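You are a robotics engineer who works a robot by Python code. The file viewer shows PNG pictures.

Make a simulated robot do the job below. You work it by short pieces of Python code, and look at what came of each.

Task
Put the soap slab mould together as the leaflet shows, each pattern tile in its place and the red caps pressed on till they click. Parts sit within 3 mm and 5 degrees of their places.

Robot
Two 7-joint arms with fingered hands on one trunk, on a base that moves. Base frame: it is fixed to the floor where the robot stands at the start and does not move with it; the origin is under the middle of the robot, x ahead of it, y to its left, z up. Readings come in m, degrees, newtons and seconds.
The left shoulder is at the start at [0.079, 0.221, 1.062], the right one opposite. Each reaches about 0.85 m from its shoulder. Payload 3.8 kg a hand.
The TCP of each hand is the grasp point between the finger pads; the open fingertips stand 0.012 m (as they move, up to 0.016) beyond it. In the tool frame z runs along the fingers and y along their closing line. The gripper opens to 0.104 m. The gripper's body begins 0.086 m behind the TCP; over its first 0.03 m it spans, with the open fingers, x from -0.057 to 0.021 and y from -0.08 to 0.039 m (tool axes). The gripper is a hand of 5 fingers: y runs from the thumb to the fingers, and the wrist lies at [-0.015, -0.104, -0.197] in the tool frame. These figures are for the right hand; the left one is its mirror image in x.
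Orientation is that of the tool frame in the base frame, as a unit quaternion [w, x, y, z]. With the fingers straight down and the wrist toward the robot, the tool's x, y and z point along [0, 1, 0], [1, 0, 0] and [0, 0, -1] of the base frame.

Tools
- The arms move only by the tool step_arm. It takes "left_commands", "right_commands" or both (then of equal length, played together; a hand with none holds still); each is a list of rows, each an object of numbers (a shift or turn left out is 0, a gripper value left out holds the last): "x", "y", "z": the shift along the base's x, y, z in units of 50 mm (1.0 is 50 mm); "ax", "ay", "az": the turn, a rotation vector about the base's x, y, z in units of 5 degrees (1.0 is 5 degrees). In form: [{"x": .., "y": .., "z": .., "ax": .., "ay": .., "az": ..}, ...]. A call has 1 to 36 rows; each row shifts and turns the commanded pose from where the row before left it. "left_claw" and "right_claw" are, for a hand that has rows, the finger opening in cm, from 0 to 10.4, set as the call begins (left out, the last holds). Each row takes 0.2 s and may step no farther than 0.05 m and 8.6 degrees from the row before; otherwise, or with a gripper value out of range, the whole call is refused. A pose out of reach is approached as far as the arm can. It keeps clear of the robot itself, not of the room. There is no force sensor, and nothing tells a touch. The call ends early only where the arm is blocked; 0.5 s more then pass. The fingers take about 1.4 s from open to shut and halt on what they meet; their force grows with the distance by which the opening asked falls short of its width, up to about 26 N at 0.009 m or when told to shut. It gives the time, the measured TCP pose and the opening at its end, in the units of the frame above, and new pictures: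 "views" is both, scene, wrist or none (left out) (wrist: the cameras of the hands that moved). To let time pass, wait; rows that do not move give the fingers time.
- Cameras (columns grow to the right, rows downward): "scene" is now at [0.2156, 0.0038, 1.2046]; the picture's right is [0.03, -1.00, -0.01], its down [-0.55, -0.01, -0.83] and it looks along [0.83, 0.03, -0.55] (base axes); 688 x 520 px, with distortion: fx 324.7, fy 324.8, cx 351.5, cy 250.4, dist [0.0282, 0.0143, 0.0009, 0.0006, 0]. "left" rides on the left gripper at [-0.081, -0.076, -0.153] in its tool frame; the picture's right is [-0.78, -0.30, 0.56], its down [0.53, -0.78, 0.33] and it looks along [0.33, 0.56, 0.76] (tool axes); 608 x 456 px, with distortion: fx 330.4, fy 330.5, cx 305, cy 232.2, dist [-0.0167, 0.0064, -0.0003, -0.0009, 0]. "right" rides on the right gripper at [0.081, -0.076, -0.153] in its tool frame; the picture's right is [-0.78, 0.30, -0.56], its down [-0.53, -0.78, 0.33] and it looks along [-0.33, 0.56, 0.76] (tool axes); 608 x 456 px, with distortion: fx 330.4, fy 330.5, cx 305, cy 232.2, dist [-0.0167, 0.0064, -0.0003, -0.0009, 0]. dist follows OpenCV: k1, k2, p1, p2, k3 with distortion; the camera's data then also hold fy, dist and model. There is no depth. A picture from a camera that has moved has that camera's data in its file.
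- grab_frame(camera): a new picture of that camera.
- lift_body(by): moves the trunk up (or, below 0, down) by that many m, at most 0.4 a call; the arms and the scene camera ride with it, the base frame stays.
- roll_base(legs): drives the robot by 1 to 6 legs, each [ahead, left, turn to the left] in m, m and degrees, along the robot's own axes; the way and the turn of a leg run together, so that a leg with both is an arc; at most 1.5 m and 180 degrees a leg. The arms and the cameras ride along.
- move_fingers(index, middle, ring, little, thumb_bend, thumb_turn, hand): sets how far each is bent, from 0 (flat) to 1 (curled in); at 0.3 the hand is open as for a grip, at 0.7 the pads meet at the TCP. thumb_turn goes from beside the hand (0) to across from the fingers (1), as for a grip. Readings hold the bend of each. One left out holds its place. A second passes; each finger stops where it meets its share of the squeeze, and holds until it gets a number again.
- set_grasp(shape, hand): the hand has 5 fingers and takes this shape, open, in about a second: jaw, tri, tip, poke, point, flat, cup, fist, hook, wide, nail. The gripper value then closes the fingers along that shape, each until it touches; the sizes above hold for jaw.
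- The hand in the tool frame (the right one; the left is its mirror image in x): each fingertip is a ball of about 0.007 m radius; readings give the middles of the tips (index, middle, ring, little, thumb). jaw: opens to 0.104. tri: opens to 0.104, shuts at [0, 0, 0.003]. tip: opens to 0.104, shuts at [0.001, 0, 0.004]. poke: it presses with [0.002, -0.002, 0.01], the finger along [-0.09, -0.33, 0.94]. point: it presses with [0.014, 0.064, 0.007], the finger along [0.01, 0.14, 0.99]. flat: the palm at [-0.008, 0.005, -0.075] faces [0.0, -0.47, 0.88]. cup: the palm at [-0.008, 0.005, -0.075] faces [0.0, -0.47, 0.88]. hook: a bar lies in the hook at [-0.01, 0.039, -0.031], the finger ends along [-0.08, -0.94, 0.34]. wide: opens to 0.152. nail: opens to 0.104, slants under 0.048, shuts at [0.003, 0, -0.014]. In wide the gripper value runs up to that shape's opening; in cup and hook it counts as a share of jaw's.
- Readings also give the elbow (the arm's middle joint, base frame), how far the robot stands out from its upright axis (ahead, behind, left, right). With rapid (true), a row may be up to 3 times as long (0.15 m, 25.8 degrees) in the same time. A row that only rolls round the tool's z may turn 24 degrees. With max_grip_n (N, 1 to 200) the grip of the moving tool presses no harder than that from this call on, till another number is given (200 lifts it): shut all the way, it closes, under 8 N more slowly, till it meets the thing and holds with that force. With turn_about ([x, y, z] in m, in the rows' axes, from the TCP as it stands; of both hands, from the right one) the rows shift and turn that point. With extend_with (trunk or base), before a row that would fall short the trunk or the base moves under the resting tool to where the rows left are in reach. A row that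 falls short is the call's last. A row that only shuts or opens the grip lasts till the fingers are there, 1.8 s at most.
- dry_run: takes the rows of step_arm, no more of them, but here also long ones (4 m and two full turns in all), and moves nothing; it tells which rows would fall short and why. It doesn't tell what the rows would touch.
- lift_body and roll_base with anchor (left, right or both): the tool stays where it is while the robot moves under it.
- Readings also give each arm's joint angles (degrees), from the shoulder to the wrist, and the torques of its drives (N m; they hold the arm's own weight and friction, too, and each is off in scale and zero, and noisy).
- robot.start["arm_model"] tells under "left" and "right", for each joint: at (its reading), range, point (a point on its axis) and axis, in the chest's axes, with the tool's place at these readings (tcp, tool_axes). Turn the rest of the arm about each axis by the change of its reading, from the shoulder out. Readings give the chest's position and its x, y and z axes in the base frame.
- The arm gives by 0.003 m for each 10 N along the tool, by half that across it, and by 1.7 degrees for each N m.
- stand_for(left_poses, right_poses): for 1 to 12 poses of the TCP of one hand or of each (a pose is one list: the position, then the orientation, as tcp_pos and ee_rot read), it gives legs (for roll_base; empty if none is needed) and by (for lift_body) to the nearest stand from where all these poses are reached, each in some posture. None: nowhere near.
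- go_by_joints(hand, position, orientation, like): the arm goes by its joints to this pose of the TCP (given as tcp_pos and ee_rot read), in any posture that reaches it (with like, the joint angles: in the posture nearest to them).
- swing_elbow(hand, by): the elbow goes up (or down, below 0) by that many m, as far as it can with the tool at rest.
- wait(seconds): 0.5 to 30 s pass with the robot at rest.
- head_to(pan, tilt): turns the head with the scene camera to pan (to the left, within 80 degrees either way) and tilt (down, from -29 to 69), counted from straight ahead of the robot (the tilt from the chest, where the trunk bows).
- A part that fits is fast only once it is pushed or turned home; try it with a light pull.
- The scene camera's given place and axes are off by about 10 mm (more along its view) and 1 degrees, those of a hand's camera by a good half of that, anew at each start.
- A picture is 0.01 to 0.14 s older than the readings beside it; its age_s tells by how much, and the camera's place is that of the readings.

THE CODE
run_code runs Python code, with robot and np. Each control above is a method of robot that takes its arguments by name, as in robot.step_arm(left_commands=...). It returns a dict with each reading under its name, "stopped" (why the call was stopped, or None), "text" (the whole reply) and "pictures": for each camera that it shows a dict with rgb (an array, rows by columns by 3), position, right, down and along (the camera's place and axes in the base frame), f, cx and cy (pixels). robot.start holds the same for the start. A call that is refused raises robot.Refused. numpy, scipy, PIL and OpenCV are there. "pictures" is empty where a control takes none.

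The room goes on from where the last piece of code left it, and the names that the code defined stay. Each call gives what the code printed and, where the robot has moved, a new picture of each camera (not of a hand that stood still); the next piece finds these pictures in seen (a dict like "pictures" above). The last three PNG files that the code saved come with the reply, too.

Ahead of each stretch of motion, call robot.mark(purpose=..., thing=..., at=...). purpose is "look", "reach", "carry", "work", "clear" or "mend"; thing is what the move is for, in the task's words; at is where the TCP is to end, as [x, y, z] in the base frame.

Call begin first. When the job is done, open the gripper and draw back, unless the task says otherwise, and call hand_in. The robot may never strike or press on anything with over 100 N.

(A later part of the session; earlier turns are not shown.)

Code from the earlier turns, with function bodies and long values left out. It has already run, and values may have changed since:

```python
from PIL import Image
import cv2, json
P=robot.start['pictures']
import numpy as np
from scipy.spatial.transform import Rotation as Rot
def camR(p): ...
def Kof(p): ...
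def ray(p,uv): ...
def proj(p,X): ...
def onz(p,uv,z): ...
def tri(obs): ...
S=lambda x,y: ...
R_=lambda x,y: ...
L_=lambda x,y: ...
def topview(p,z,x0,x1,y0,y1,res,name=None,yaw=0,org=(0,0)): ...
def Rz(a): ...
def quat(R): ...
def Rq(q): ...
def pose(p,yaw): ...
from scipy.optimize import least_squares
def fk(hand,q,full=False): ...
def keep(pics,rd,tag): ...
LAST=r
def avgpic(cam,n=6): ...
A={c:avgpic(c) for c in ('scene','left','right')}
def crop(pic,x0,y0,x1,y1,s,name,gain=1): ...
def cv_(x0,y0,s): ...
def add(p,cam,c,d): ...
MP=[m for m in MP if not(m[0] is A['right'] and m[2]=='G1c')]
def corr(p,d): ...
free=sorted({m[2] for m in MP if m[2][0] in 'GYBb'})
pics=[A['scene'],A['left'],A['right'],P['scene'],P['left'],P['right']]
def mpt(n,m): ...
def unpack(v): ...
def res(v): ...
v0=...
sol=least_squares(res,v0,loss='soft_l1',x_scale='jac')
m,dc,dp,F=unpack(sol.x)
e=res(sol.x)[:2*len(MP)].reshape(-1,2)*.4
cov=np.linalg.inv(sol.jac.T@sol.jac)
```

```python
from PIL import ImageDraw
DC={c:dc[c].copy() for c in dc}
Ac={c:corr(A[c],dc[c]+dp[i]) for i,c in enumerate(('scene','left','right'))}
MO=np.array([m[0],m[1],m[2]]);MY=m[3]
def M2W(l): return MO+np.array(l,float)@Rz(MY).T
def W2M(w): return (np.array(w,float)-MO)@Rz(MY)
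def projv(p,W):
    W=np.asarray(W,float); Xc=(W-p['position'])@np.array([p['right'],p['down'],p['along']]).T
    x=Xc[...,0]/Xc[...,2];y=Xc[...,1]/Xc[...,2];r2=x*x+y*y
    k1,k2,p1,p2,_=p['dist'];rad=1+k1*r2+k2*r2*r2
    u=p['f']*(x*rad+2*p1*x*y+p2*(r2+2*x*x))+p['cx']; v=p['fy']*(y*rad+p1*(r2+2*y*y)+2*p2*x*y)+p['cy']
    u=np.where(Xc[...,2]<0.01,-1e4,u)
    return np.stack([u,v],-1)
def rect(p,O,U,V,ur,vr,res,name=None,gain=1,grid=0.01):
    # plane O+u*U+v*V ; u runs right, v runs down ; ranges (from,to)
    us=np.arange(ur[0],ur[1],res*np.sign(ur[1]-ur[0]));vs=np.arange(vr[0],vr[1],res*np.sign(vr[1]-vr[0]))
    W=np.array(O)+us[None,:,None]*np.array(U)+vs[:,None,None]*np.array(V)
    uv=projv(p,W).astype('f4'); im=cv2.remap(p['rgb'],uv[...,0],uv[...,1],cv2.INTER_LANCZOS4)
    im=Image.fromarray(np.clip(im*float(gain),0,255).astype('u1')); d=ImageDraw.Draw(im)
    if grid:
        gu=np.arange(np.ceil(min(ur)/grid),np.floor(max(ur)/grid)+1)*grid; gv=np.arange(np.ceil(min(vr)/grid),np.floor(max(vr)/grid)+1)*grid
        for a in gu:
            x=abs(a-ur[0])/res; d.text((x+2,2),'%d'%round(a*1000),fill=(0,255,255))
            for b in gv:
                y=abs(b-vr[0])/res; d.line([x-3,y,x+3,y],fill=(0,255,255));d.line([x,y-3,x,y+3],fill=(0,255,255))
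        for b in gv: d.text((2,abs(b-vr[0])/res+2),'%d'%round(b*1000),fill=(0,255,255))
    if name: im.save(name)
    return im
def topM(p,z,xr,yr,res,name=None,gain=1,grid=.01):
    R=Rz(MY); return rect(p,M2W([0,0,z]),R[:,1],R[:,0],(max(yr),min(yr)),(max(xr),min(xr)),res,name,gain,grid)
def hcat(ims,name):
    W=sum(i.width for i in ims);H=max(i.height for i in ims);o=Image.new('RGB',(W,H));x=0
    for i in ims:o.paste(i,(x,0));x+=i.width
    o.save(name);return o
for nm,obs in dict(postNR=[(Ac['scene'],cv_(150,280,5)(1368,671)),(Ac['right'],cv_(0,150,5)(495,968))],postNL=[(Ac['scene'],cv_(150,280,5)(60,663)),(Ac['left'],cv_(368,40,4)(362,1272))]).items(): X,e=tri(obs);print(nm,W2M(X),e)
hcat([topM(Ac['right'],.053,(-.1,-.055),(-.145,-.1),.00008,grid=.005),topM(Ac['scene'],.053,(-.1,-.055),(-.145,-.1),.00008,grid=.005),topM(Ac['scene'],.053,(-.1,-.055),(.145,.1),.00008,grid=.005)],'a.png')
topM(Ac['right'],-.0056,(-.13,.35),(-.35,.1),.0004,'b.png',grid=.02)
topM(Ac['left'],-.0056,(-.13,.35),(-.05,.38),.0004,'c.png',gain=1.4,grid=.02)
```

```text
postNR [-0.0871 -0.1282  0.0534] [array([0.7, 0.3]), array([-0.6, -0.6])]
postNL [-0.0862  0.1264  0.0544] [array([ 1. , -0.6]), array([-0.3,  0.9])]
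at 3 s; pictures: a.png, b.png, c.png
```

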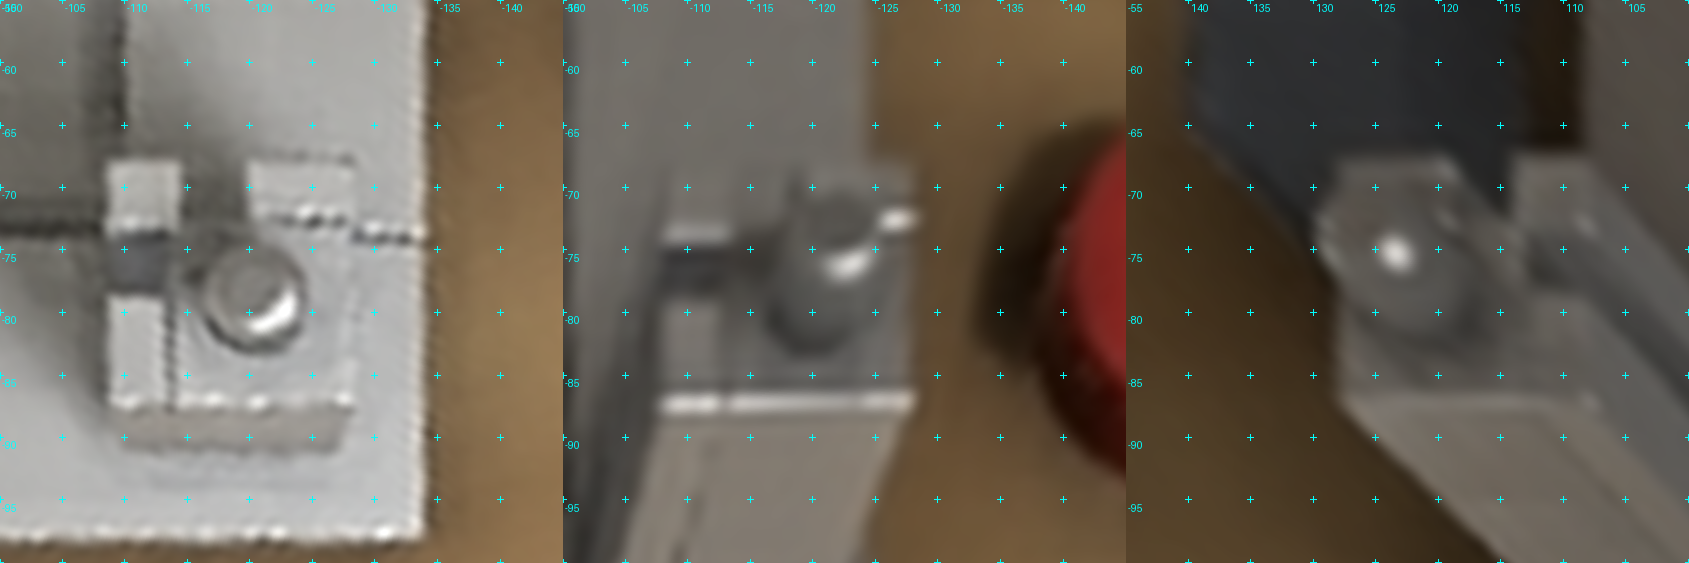

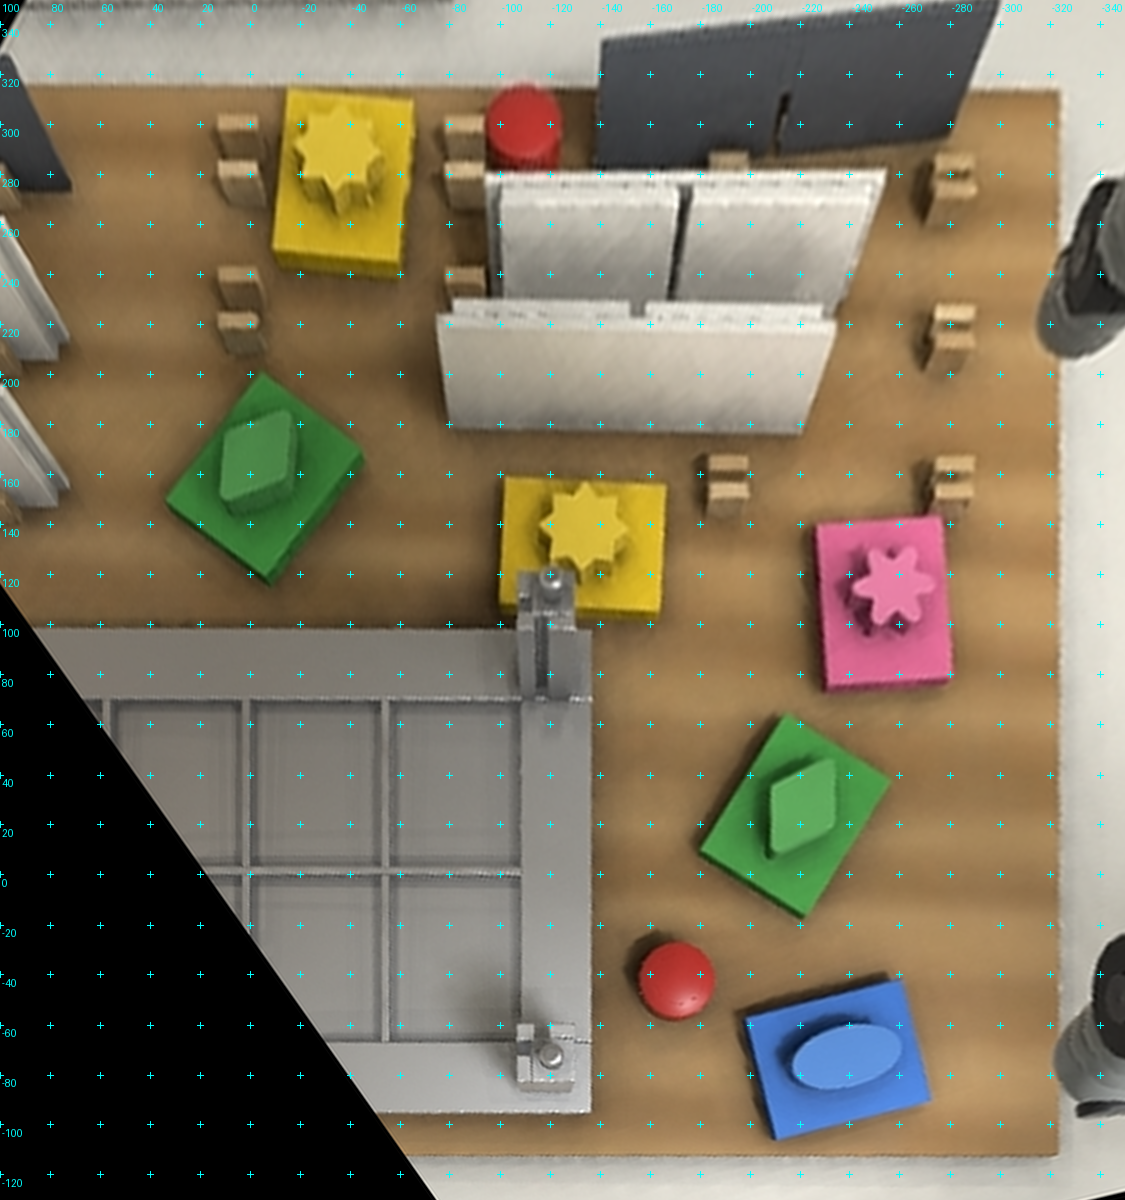

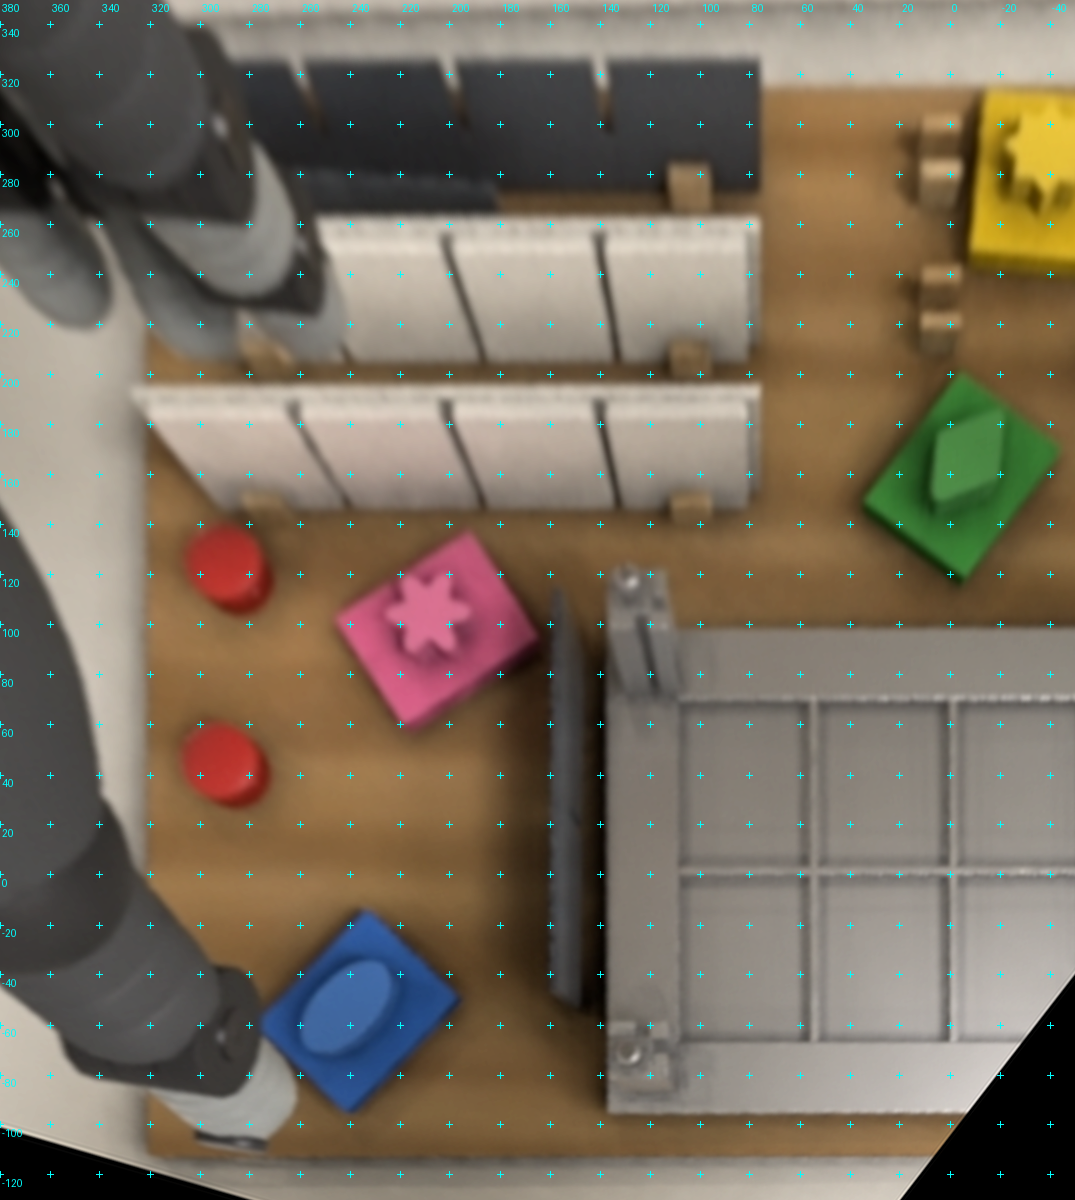

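```python
from scipy.ndimage import map_coordinates, gaussian_filter1d
def T4(p,R): T=np.eye(4);T[:3,:3]=R;T[:3,3]=p;return T
def TM(): return T4(MO,Rz(MY))
def tf(T,X): return np.asarray(X,float)@T[:3,:3].T+T[:3,3]
def Tp(v):  # x,y,z,yaw[,rx,ry] in mould frame
    R=Rz(v[3])
    if len(v)>4: R=R@Rot.from_rotvec([v[4],v[5],0],degrees=True).as_matrix()
    return T4(v[:3],R)
def rectp(x0,x1,y0,y1): return np.array([[x0,y0],[x1,y0],[x1,y1],[x0,y1]])
def planes(poly,z0,z1):
    poly=np.asarray(poly,float); e=np.roll(poly,-1,0)-poly; n=np.c_[e[:,1],-e[:,0]]; n/=np.linalg.norm(n,axis=1)[:,None]
    if (n[0]@(poly.mean(0)-poly[0]))>0: n=-n
    return np.r_[np.c_[n,np.zeros(len(n)),(n*poly).sum(1)],[[0,0,1,z1],[0,0,-1,-z0]]]
def body(T,poly,z0,z1,grow=0):
    pl=planes(poly,z0,z1); n=pl[:,:3]@T[:3,:3].T; return np.c_[n,pl[:,3]+n@T[:3,3]+grow]
def hidden(o,X,bodies,eps=.0004):
    D=X-o; h=np.zeros(len(X),bool)
    for b in bodies:
        den=D@b[:,:3].T; num=(b[:,3]-eps-b[:,:3]@o)[None,:]
        with np.errstate(all='ignore'): t=num/den
        tin=np.where(den<0,t,-np.inf).max(1); tout=np.where(den>0,t,np.inf).min(1)
        h|=(tin<tout)&(tin<1)&(tout>0)
    return h
def segpts(a,b,n,m=.08):
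    a=np.array(a,float);b=np.array(b,float);t=np.linspace(m,1-m,n)[:,None]; d=(b-a)/np.linalg.norm(b-a)
    return np.c_[a+t*(b-a),np.tile(d,(n,1))]
def polypts(poly,z,n,m=.1): return np.concatenate([segpts([*poly[i],z],[*poly[(i+1)%len(poly)],z],n,m) for i in range(len(poly))])
def circpts(a,b,z,n,c=(0,0)):
    t=np.linspace(0,2*np.pi,n,endpoint=False); d=np.c_[-a*np.sin(t),b*np.cos(t),0*t]; d/=np.linalg.norm(d,axis=1)[:,None]
    return np.c_[c[0]+a*np.cos(t),c[1]+b*np.sin(t),0*t+z,d]
def ngon(a,b,n=16,c=(0,0)): t=np.linspace(0,2*np.pi,n,endpoint=False); return np.c_[c[0]+a*np.cos(t),c[1]+b*np.sin(t)]
def measure(p,W,D,rng=2.,mode='edge',thr=4.,along=1.5,sig=.5):
    uv=projv(p,W); d=projv(p,W+D*1e-4)-uv; ln=np.linalg.norm(d,axis=1); d/=ln[:,None]+1e-12; n=np.c_[-d[:,1],d[:,0]]
    s=np.arange(-rng-3,rng+3.01,.2); al=np.linspace(-along,along,5)
    G=uv[:,None,None,:]+s[None,:,None,None]*n[:,None,None,:]+al[None,None,:,None]*d[:,None,None,:]
    im=p['rgb'].astype('f4'); H,Wd=im.shape[:2]
    g=G.reshape(len(W),-1,2).astype('f4')
    pr=cv2.remap(im,g[...,0],g[...,1],cv2.INTER_CUBIC).reshape(len(W),len(s),len(al),3).mean(2)
    if mode=='edge': r=np.linalg.norm(gaussian_filter1d(pr,sig/.2,axis=1,order=1),axis=2)*5
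    else: r=-gaussian_filter1d(pr.mean(2),sig/.2,axis=1,order=2)*25*(1 if mode=='ridge' else -1)
    pk=np.zeros_like(r,bool);pk[:,1:-1]=(r[:,1:-1]>=r[:,:-2])&(r[:,1:-1]>r[:,2:])
    sc_=np.where(pk&(np.abs(s)<=rng)[None],r*np.exp(-.5*(s/(rng*.8))**2)[None],-1)
    k=sc_.argmax(1); i=np.arange(len(W)); k=np.clip(k,1,len(s)-2)
    a,b,c=r[i,k-1],r[i,k],r[i,k+1]; off=s[k]+.2*.5*(a-c)/(a-2*b+c-1e-9)
    ok=(sc_[i,k]>0)&(b>thr)&(uv[:,0]>4)&(uv[:,0]<Wd-5)&(uv[:,1]>4)&(uv[:,1]<H-5)&(ln>.02)
    return uv+off[:,None]*n,n,ok,b,(pr[i,np.clip(k-10,0,len(s)-1)],pr[i,np.clip(k+10,0,len(s)-1)])
def overlay(p,sets,box,s,name=None,gain=1):
    x0,y0,x1,y1=[int(v) for v in box]
    im=Image.fromarray(np.clip(p['rgb']*float(gain),0,255).astype('u1')).crop((x0,y0,x1,y1)).resize((int((x1-x0)*s),int((y1-y0)*s)),Image.LANCZOS); d=ImageDraw.Draw(im)
    for uv,col in sets:
        for u,v in np.atleast_2d(uv):
            x=(u+.5-x0)*s;y=(v+.5-y0)*s; d.ellipse([x-1.2,y-1.2,x+1.2,y+1.2],fill=col)
    if name: im.save(name)
    return im
DIM=dict(L=.064,W=.050,H=.008,MH=.010,ea=.022,eb=.0125,da=.0225,db=.0145,sR=.0175,sr=.0125,fR=.0165,fr=.009)
def motif(kind,d):
    if kind=='B': return ngon(d['ea'],d['eb'],24)
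    if kind=='G': return np.array([[d['da'],0],[0,d['db']],[-d['da'],0],[0,-d['db']]])
    if kind=='Y': t=np.arange(16)*np.pi/8; r=np.where(np.arange(16)%2,d['sr'],d['sR']); return np.c_[r*np.cos(t),r*np.sin(t)]
    t=np.arange(12)*np.pi/6+FLO; r=np.where(np.arange(12)%2,d['fr'],d['fR']); return np.c_[r*np.cos(t),r*np.sin(t)]
FLO=np.pi/6
def tile_pts(kind,d,mot=True):  # origin: middle of the tile's top face
    rp=rectp(-d['L']/2,d['L']/2,-d['W']/2,d['W']/2)
    o=[polypts(rp,0,14),polypts(rp,-d['H'],14)]
    if mot and kind=='B': o.append(circpts(d['ea'],d['eb'],d['MH'],32))
    if mot and kind=='G': o.append(polypts(motif('G',d),d['MH'],6,.22))
    if mot and kind=='Y': o.append(polypts(motif('Y',d),d['MH'],1,.5))
    return np.concatenate(o)
def tile_bodies(kind,T,d=DIM):
    mp=motif(kind,d) if kind in 'BG' else ngon(.012,.012)
    return [body(T,rectp(-d['L']/2,d['L']/2,-d['W']/2,d['W']/2),-d['H'],0),body(T,mp,0,d['MH'])]
def post_bodies(g=0):
    return [body(TM(),rectp(*sorted((sx*.0677,sx*.0875)),*sorted((sy*.1086,sy*.128))),0,.0535,g) for sx in(1,-1) for sy in(1,-1)]+[body(TM(),ngon(.004,.004,8,(sx*.0795,sy*.1203)),.05,.062,g) for sx in(1,-1) for sy in(1,-1)]
ZT=-.0056
TILE=dict(Y1=[.278,-.037,ZT,-5],Y2=[.132,-.133,ZT,88],G1=[.160,-.006,ZT,-38],G2=[.023,-.218,ZT,-33],B1=[-.054,.236,ZT,-42],B2=[-.074,-.235,ZT,-76],P1=[.099,.206,ZT,-56],P2=[.110,-.253,ZT,4])
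ims=[]
for c in Ac:
    sets=[]
    for k,v in TILE.items():
        T=TM()@Tp(v); q=tile_pts(k[0],DIM); W=tf(T,q[:,:3]); h=hidden(Ac[c]['position'],W,tile_bodies(k[0],T)+post_bodies()); sets.append((projv(Ac[c],W[~h]),'white'))
        if k[0]=='P': sets.append((projv(Ac[c],tf(T,np.c_[motif('P',DIM),np.full(12,.01)])),'black'))
    overlay(Ac[c],sets,dict(scene=(40,230,570,480),left=(300,40,608,420),right=(70,50,310,410))[c],3.2,c+'.png')
```

```text
at 3 s; pictures: scene.png, left.png, right.png
```

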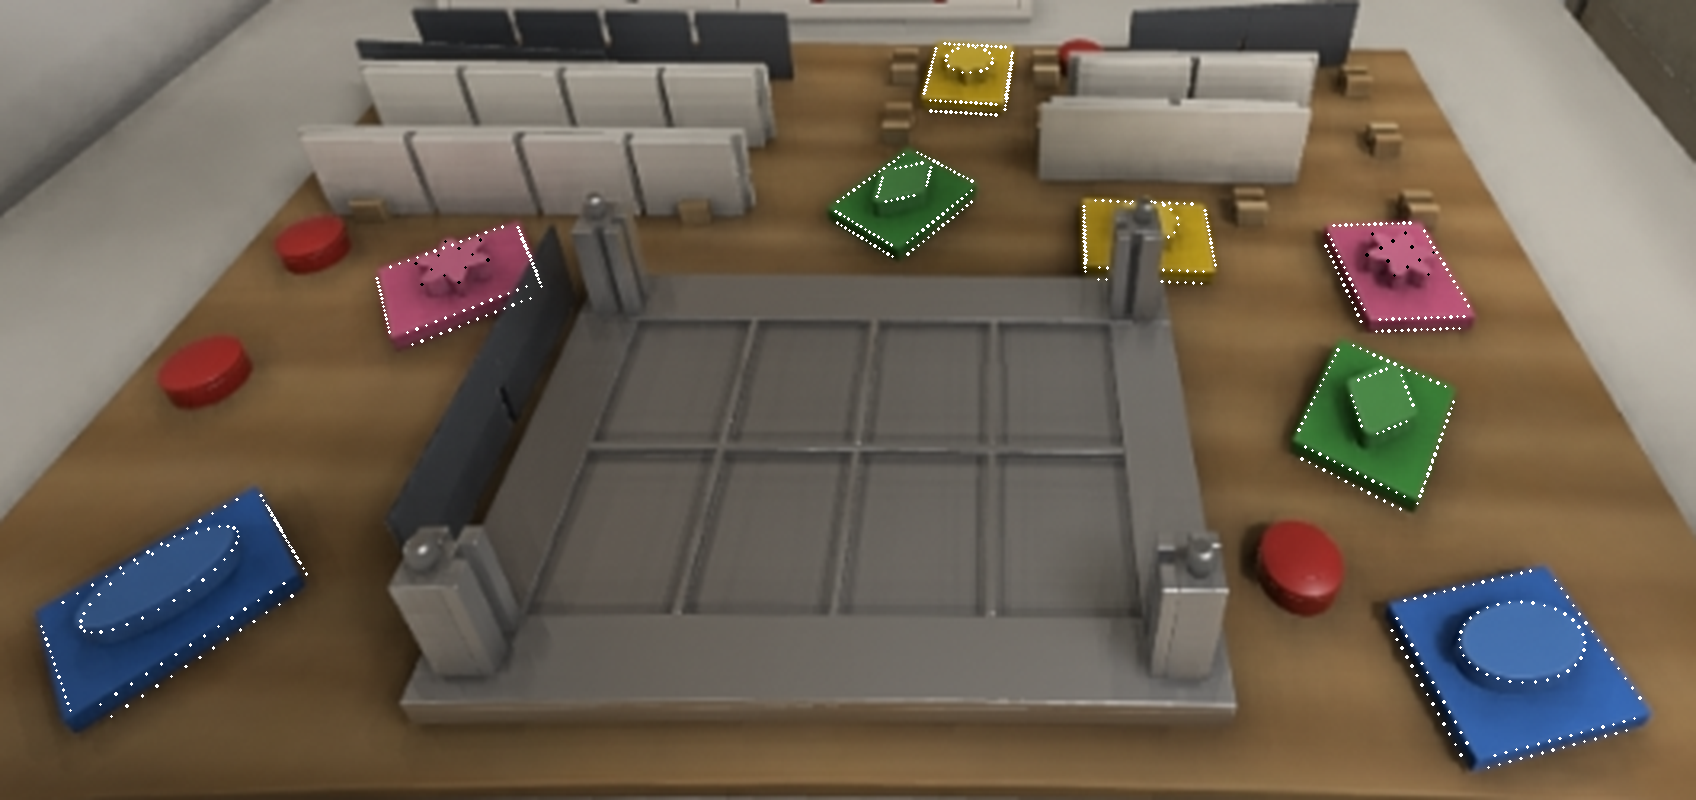

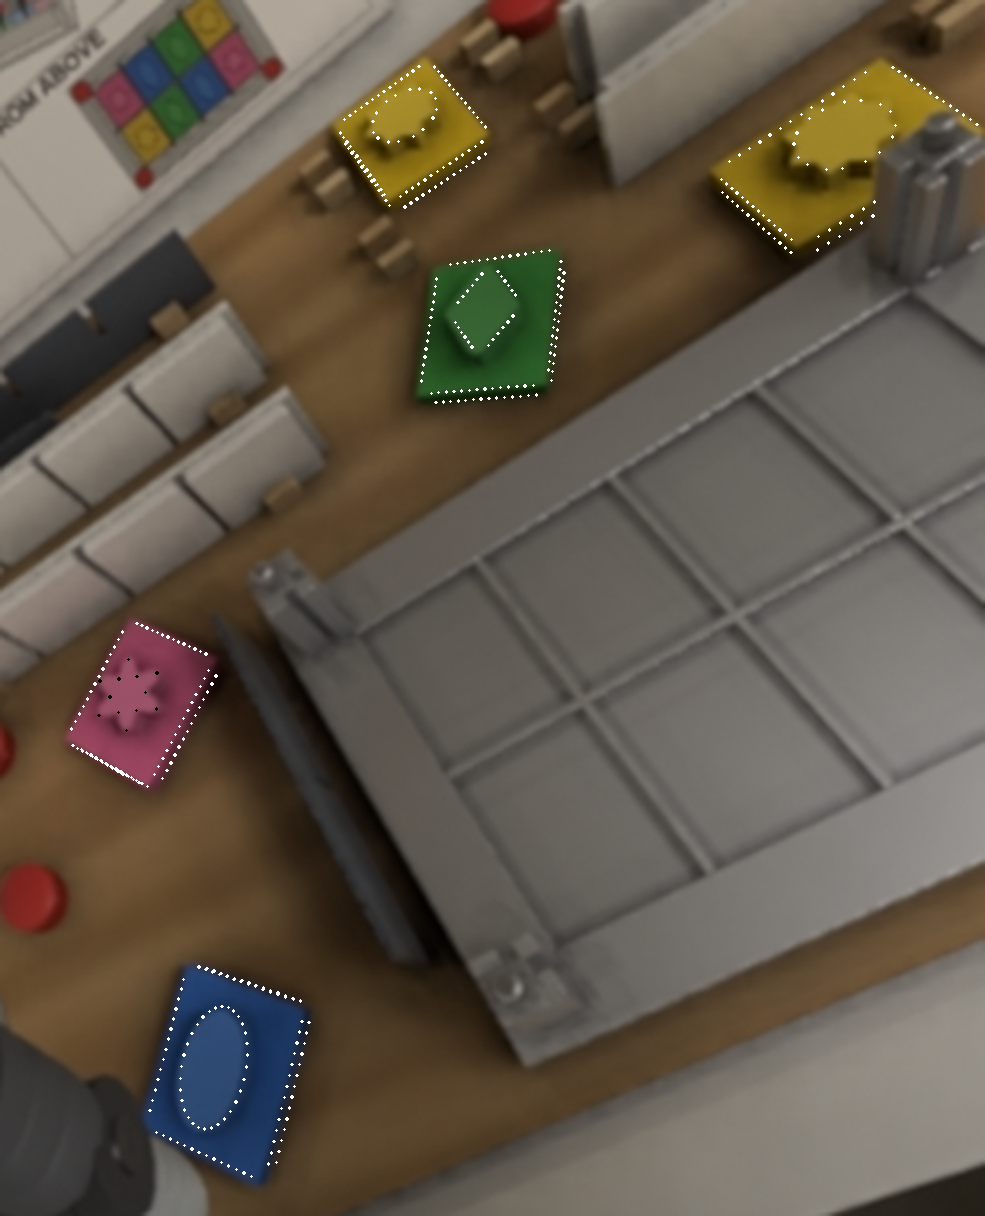

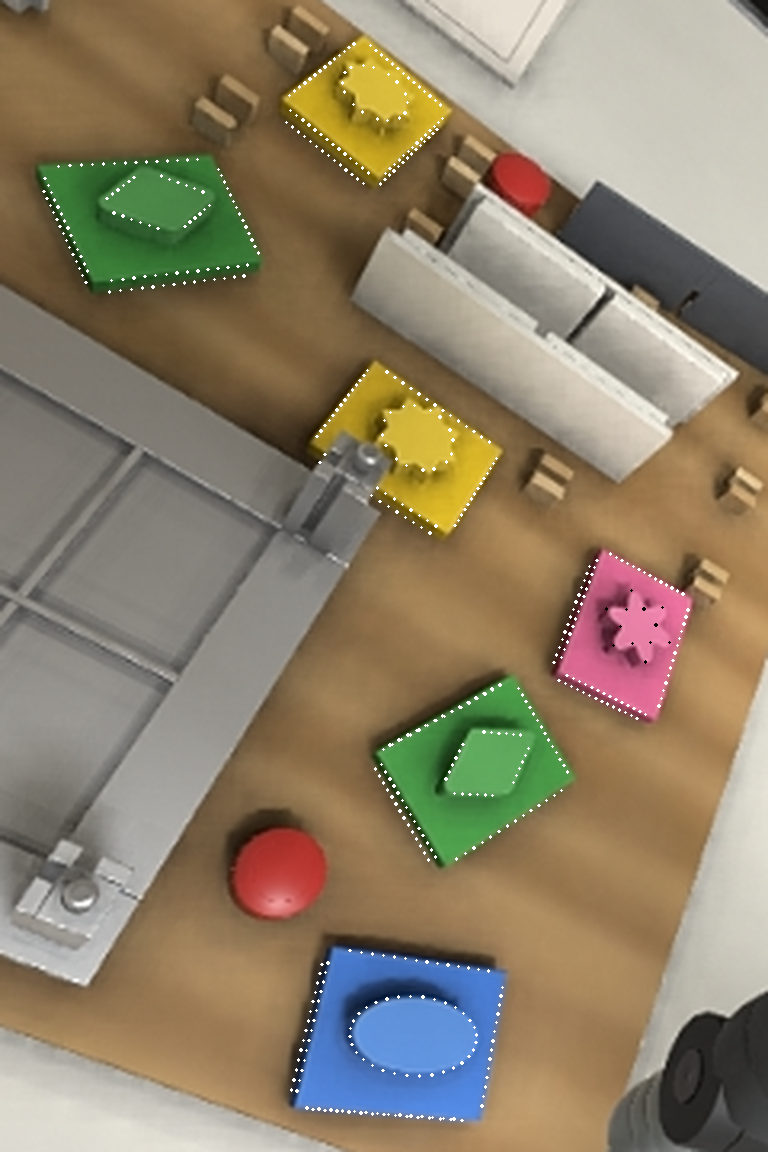

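```python
MD=dict(a=.055,Hx=.095,Hy=.136,ex=.0675,ey=.1085,px0=.0677,px1=.0875,py0=.1086,py1=.128,pz=.0535)
def mould_pts(d):
    rid=[segpts([-d['ex'],i*d['a'],0],[0,i*d['a'],0],10,.12) for i in(-1,0,1)]+[segpts([d['ex'],i*d['a'],0],[0,i*d['a'],0],10,.12) for i in(-1,0,1)]+[segpts([0,i*d['a'],0],[0,(i+1)*d['a'],0],8,.15) for i in(-2,-1,0,1)]
    ed=[polypts(rectp(-d['Hx'],d['Hx'],-d['Hy'],d['Hy']),0,24,.04),polypts(rectp(-d['ex'],d['ex'],-d['ey'],d['ey']),0,16,.07)]
    for sx in(1,-1):
        for sy in(1,-1):
            z=d['pz']
            ed+=[segpts([sx*d['px1'],sy*d['py0'],z],[sx*d['px1'],sy*d['py1'],z],4,.2),segpts([sx*d['px0'],sy*d['py1'],z],[sx*d['px1'],sy*d['py1'],z],4,.2)]
            for (x,y) in(('px1','py1'),('px1','py0'),('px0','py1')): ed.append(segpts([sx*d[x],sy*d[y],0],[sx*d[x],sy*d[y],z],6,.15))
    return np.concatenate(rid),np.concatenate(ed)
def handmask(p):
    a=p['rgb'].astype(float); return a
class BA:
    def __init__(s): s.v={};s.pr={};s.terms=[]
    def par(s,k,val,sig=None,mean=None):
        if k not in s.v:
            s.v[k]=np.atleast_1d(np.array(val,float)).copy()
            if sig is not None: s.pr[k]=(np.array(val if mean is None else mean,float),np.array(sig,float))
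    def solve(s,terms,keys=None,extra=None,fs=1.):
        keys=keys or list(s.v); idx={};o=0
        for k in keys: idx[k]=slice(o,o+len(s.v[k]));o+=len(s.v[k])
        for it in range(6):
            Hh=np.zeros((o,o));g=np.zeros(o)
            for fn,deps,rob in terms:
                r=fn(s.v); 
                if len(r)==0: continue
                w=1/(1+(r/fs)**2) if rob else np.ones_like(r); J=[];ii=[]
                for k in deps:
                    if k not in idx: continue
                    for j in range(len(s.v[k])):
                        old=s.v[k][j]; s.v[k][j]=old+1e-6; J.append((fn(s.v)-r)/1e-6); s.v[k][j]=old; ii.append(idx[k].start+j)
                if not J: continue
                J=np.array(J).T; Hh[np.ix_(ii,ii)]+=J.T@(J*w[:,None]); g[ii]+=J.T@(w*r)
            for k,(mu,sg) in s.pr.items():
                if k in idx:
                    ii=np.arange(o)[idx[k]]; Hh[ii,ii]+=1/sg**2*np.ones(len(ii)); g[ii]+=(s.v[k]-mu)/sg**2
            C=np.linalg.inv(Hh+1e-6*np.eye(o)); dx=-C@g
            for k in keys: s.v[k]+=dx[idx[k]]
        s.sd={k:np.sqrt(np.diag(C))[idx[k]] for k in keys}
ba=BA()
ba.par('mould',[*MO,MY],[.05,.05,.05,5]); MDk=list(MD);DIMk=list(DIM)
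ba.par('md',list(MD.values()),.002); ba.par('dim',list(DIM.values()),.002); ba.par('zt',[ZT],.005)
ba.par('scene',dc['scene'],[.007,.007,.012,.012,.012,.012],np.zeros(6))
for c in('left','right'): ba.par(c,dc[c],[.004,.004,.006,.007,.007,.007],np.zeros(6))
for k,v in TILE.items(): ba.par(k,[v[0],v[1],v[3]],[.01,.01,10])
PICS={}
def addpic(name,p,cam,objs,occ=(),sig=(.0005,.001),rd=None):
    PICS[name]=dict(p=p,cam=cam,objs=list(objs),occ=list(occ),rd=rd); ba.par('e'+name,np.zeros(6),[sig[0]]*3+[sig[1]]*3)
def cpic(name,v=None):
    v=v or ba.v; e=PICS[name]; return corr(e['p'],v[e['cam']]+v['e'+name])
def vTM(v): return T4(v['mould'][:3],Rz(v['mould'][3]))
def objpts(o,v):
    if o=='rib': return vTM(v),mould_pts(dict(zip(MDk,v['md'])))[0]
    if o=='rim': return vTM(v),mould_pts(dict(zip(MDk,v['md'])))[1]
    return vTM(v)@Tp([v[o][0],v[o][1],v['zt'][0],v[o][2]]),tile_pts(o[0],dict(zip(DIMk,v['dim'])))
def objdeps(o): return ['mould','md'] if o in('rib','rim') else ['mould','dim','zt',o]
def make_terms(name,rng=2.,show=None):
    e=PICS[name];p=cpic(name);bod=post_bodies()+list(e['occ'])+[body(TM(),rectp(-.095,.095,-.136,.136),-.014,-.0002)]
    for o in e['objs']:
        if o not in('rib','rim'): bod+=tile_bodies(o[0],objpts(o,ba.v)[0])
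    T_=[];sets=[]
    for o in e['objs']:
        T,q=objpts(o,ba.v);W=tf(T,q[:,:3]);D=q[:,3:]@T[:3,:3].T
        uv,n,ok,st,_=measure(p,W,D,rng,'ridge' if o=='rib' else 'edge',thr=1 if o=='rib' else 3,sig=(.5 if o!='rib' else max(.8,.0012*330/np.linalg.norm(W.mean(0)-p['position']))))
        ok&=~hidden(p['position'],W,bod)
        if o not in('rib','rim'): # drop top/bottom edges that nearly coincide in the picture
            u=projv(p,W); sep=np.abs(((u[:56]-u[56:112])*n[:56]).sum(1)); vis=~hidden(p['position'],W[56:112],bod); bad=(sep<2.5)&vis
            ok[:56]&=~bad; ok[56:112]&=~bad
        def fn(v,o=o,ok=ok,uv=uv[ok],n=n[ok]):
            T,q=objpts(o,v); return ((projv(cpic(name,v),tf(T,q[ok,:3]))-uv)*n).sum(1)/.4
        T_.append((fn,objdeps(o)+[e['cam'],'e'+name],True)); sets+=[(projv(p,W[ok]),'white'),(uv[ok],'red')]
    return (T_,sets) if show else T_
def sync():
    global MO,MY,ZT
    MO=ba.v['mould'][:3].copy();MY=ba.v['mould'][3];ZT=ba.v['zt'][0];MD.update(zip(MDk,ba.v['md']));DIM.update(zip(DIMk,ba.v['dim']))
    for k in TILE: TILE[k]=[ba.v[k][0],ba.v[k][1],ZT,ba.v[k][2]]
    for c in DC: DC[c]=ba.v[c].copy()
divL=body(TM(),rectp(-.058,.088,.145,.15),-.014,.038,.002)
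al=['rib','rim']
addpic('As',A['scene'],'scene',al+list(TILE),[divL]);addpic('Al',A['left'],'left',al+['Y1','Y2','G1','P1','B1'],[divL]);addpic('Ar',A['right'],'right',al+['Y1','Y2','G1','G2','P2','B2'])
addpic('Ps',P['scene'],'scene',al+['G1','G2','B1','B2','P2','Y1'],[divL]);addpic('Pl',P['left'],'left',al+['G1','G2','B2','P1'],[divL]);addpic('Pr',P['right'],'right',al+['G1','G2','P2','B2'])
for i,k in enumerate(['As','Al','Ar','Ps','Pl','Pr']): ba.v['e'+k][:]=dp[i]
import time;t0=time.time()
for rng in(2.5,1.5):
    terms=sum([make_terms(k,rng) for k in PICS],[]); ba.solve(terms); sync()
print(time.time()-t0)
for k in ba.v: print(k,ba.v[k],ba.sd[k] if k[0] not in 'eYGBP' else '')
for k in PICS: r=np.concatenate([t[0](ba.v) for t in make_terms(k,1.5)])*.4; print(k,len(r),np.median(np.abs(r)))
```

```text
12.747255086898804
mould [ 0.7599  0.1232  0.8487 -9.2105] [0.0029 0.0026 0.0034 0.129 ]
md [0.0548 0.0952 0.1361 0.0672 0.1081 0.0671 0.0868 0.108  0.1278 0.0531] [0.0001 0.0002 0.0003 0.0002 0.0002 0.0003 0.0002 0.0002 0.0003 0.0002]
dim [0.0645 0.0507 0.0083 0.0108 0.0216 0.012  0.0238 0.015  0.0179 0.0131 0.0165 0.009 ] [0.0002 0.0001 0.0001 0.0001 0.0001 0.0001 0.0002 0.0001 0.0016 0.0012 0.002  0.002 ]
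zt [-0.006] [0.0001]
scene [-0.0006 -0.0066 -0.0065 -0.0107  0.0091 -0.014 ] [0.0027 0.0028 0.0035 0.0009 0.002  0.0015]
left [ 0.0002 -0.0015  0.0057 -0.0021  0.0064 -0.0088] [0.0028 0.0027 0.0036 0.0015 0.0012 0.0019]
right [-0.0016  0.0011 -0.0019 -0.0026  0.0008 -0.0059] [0.0026 0.0025 0.0034 0.0015 0.0013 0.0019]
Y1 [ 0.2792 -0.0368 -5.6409] 
Y2 [ 0.1327 -0.1325 87.1933] 
G1 [  0.16    -0.0049 -37.1041] 
G2 [  0.0247  -0.2181 -31.8074] 
B1 [ -0.0537   0.2372 -44.2223] 
B2 [ -0.0731  -0.2355 -75.7731] 
P1 [  0.0992   0.2048 -57.2284] 
P2 [ 0.1103 -0.2535  4.067 ] 
eAs [-0.0002 -0.     -0.0003 -0.0003 -0.     -0.0001] 
eAl [ 0.0001 -0.0007  0.      0.0004  0.0005 -0.    ] 
eAr [-0.0001  0.0001 -0.0002 -0.0013 -0.     -0.0003] 
ePs [ 0.0002 -0.      0.0003  0.0003  0.0001 -0.    ] 
ePl [-0.0001  0.0007  0.     -0.0005 -0.0003 -0.0002] 
ePr [ 0.0001 -0.0001  0.0002  0.0013  0.0001  0.0002] 
As 936 0.10066657803610625
Al 537 0.12987800351929998
Ar 524 0.10615750159804838
Ps 730 0.16329775973430483
Pl 607 0.1355705209048317
Pr 510 0.09487684713319575
at 3 s; pictures: none, as the robot has not moved
```

```python
def toolT(rd,h): return T4(np.array(rd[h+'_tcp_pos']),Rq(rd[h+'_ee_rot']))
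def sphere_outline(p,c,r,n=40):
    d=c-p['position'];L=np.linalg.norm(d);d=d/L;a=np.cross(d,[.3,.2,1]);a/=np.linalg.norm(a);b=np.cross(d,a);t=np.linspace(0,2*np.pi,n,endpoint=False)[:,None]
    return projv(p,c-d*r*r/L+r*np.sqrt(1-r*r/L/L)*(np.cos(t)*a+np.sin(t)*b))
def tipsets(p,rd,h,r=.007,T=None):
    T=toolT(rd,h) if T is None else T
    return [(sphere_outline(p,tf(T,t),r),'red') for t in rd[h+'_fingertips']]
overlay(cpic('Ar'),tipsets(cpic('Ar'),LAST,'right'),(240,150,608,456),4,'a.png',1.6)
overlay(cpic('Al'),tipsets(cpic('Al'),LAST,'left'),(100,150,400,456),4,'b.png',1.8)
hcat([overlay(cpic('As'),tipsets(cpic('As'),LAST,'left'),(0,20,160,300),4,None,1.8),overlay(cpic('As'),tipsets(cpic('As'),LAST,'right'),(490,20,688,300),4,None,1.8)],'c.png')
for nm,rd,pp in(('start',robot.start,P),('A',LAST,A)):
  for h in('left','right'):
    T=toolT(rd,h);print(nm,h,tf(np.linalg.inv(T),pp[h]['position']),(T[:3,:3].T@camR(pp[h])).T.ravel())
```

```text
start left [-0.0813 -0.0747 -0.1519] [-0.7769 -0.2963  0.5556  0.5341 -0.7773  0.3324  0.3334  0.555   0.7621]
start right [ 0.0816 -0.076  -0.152 ] [-0.776   0.2952 -0.5574 -0.5339 -0.778   0.3312 -0.3359  0.5546  0.7613]
A left [-0.0824 -0.0761 -0.1512] [-0.7767 -0.2977  0.555   0.5339 -0.7787  0.3295  0.3341  0.5523  0.7638]
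A right [ 0.0812 -0.0761 -0.1521] [-0.7763  0.2955 -0.5568 -0.5342 -0.7772  0.3324 -0.3345  0.5555  0.7612]
at 3 s; pictures: a.png, b.png, c.png
```

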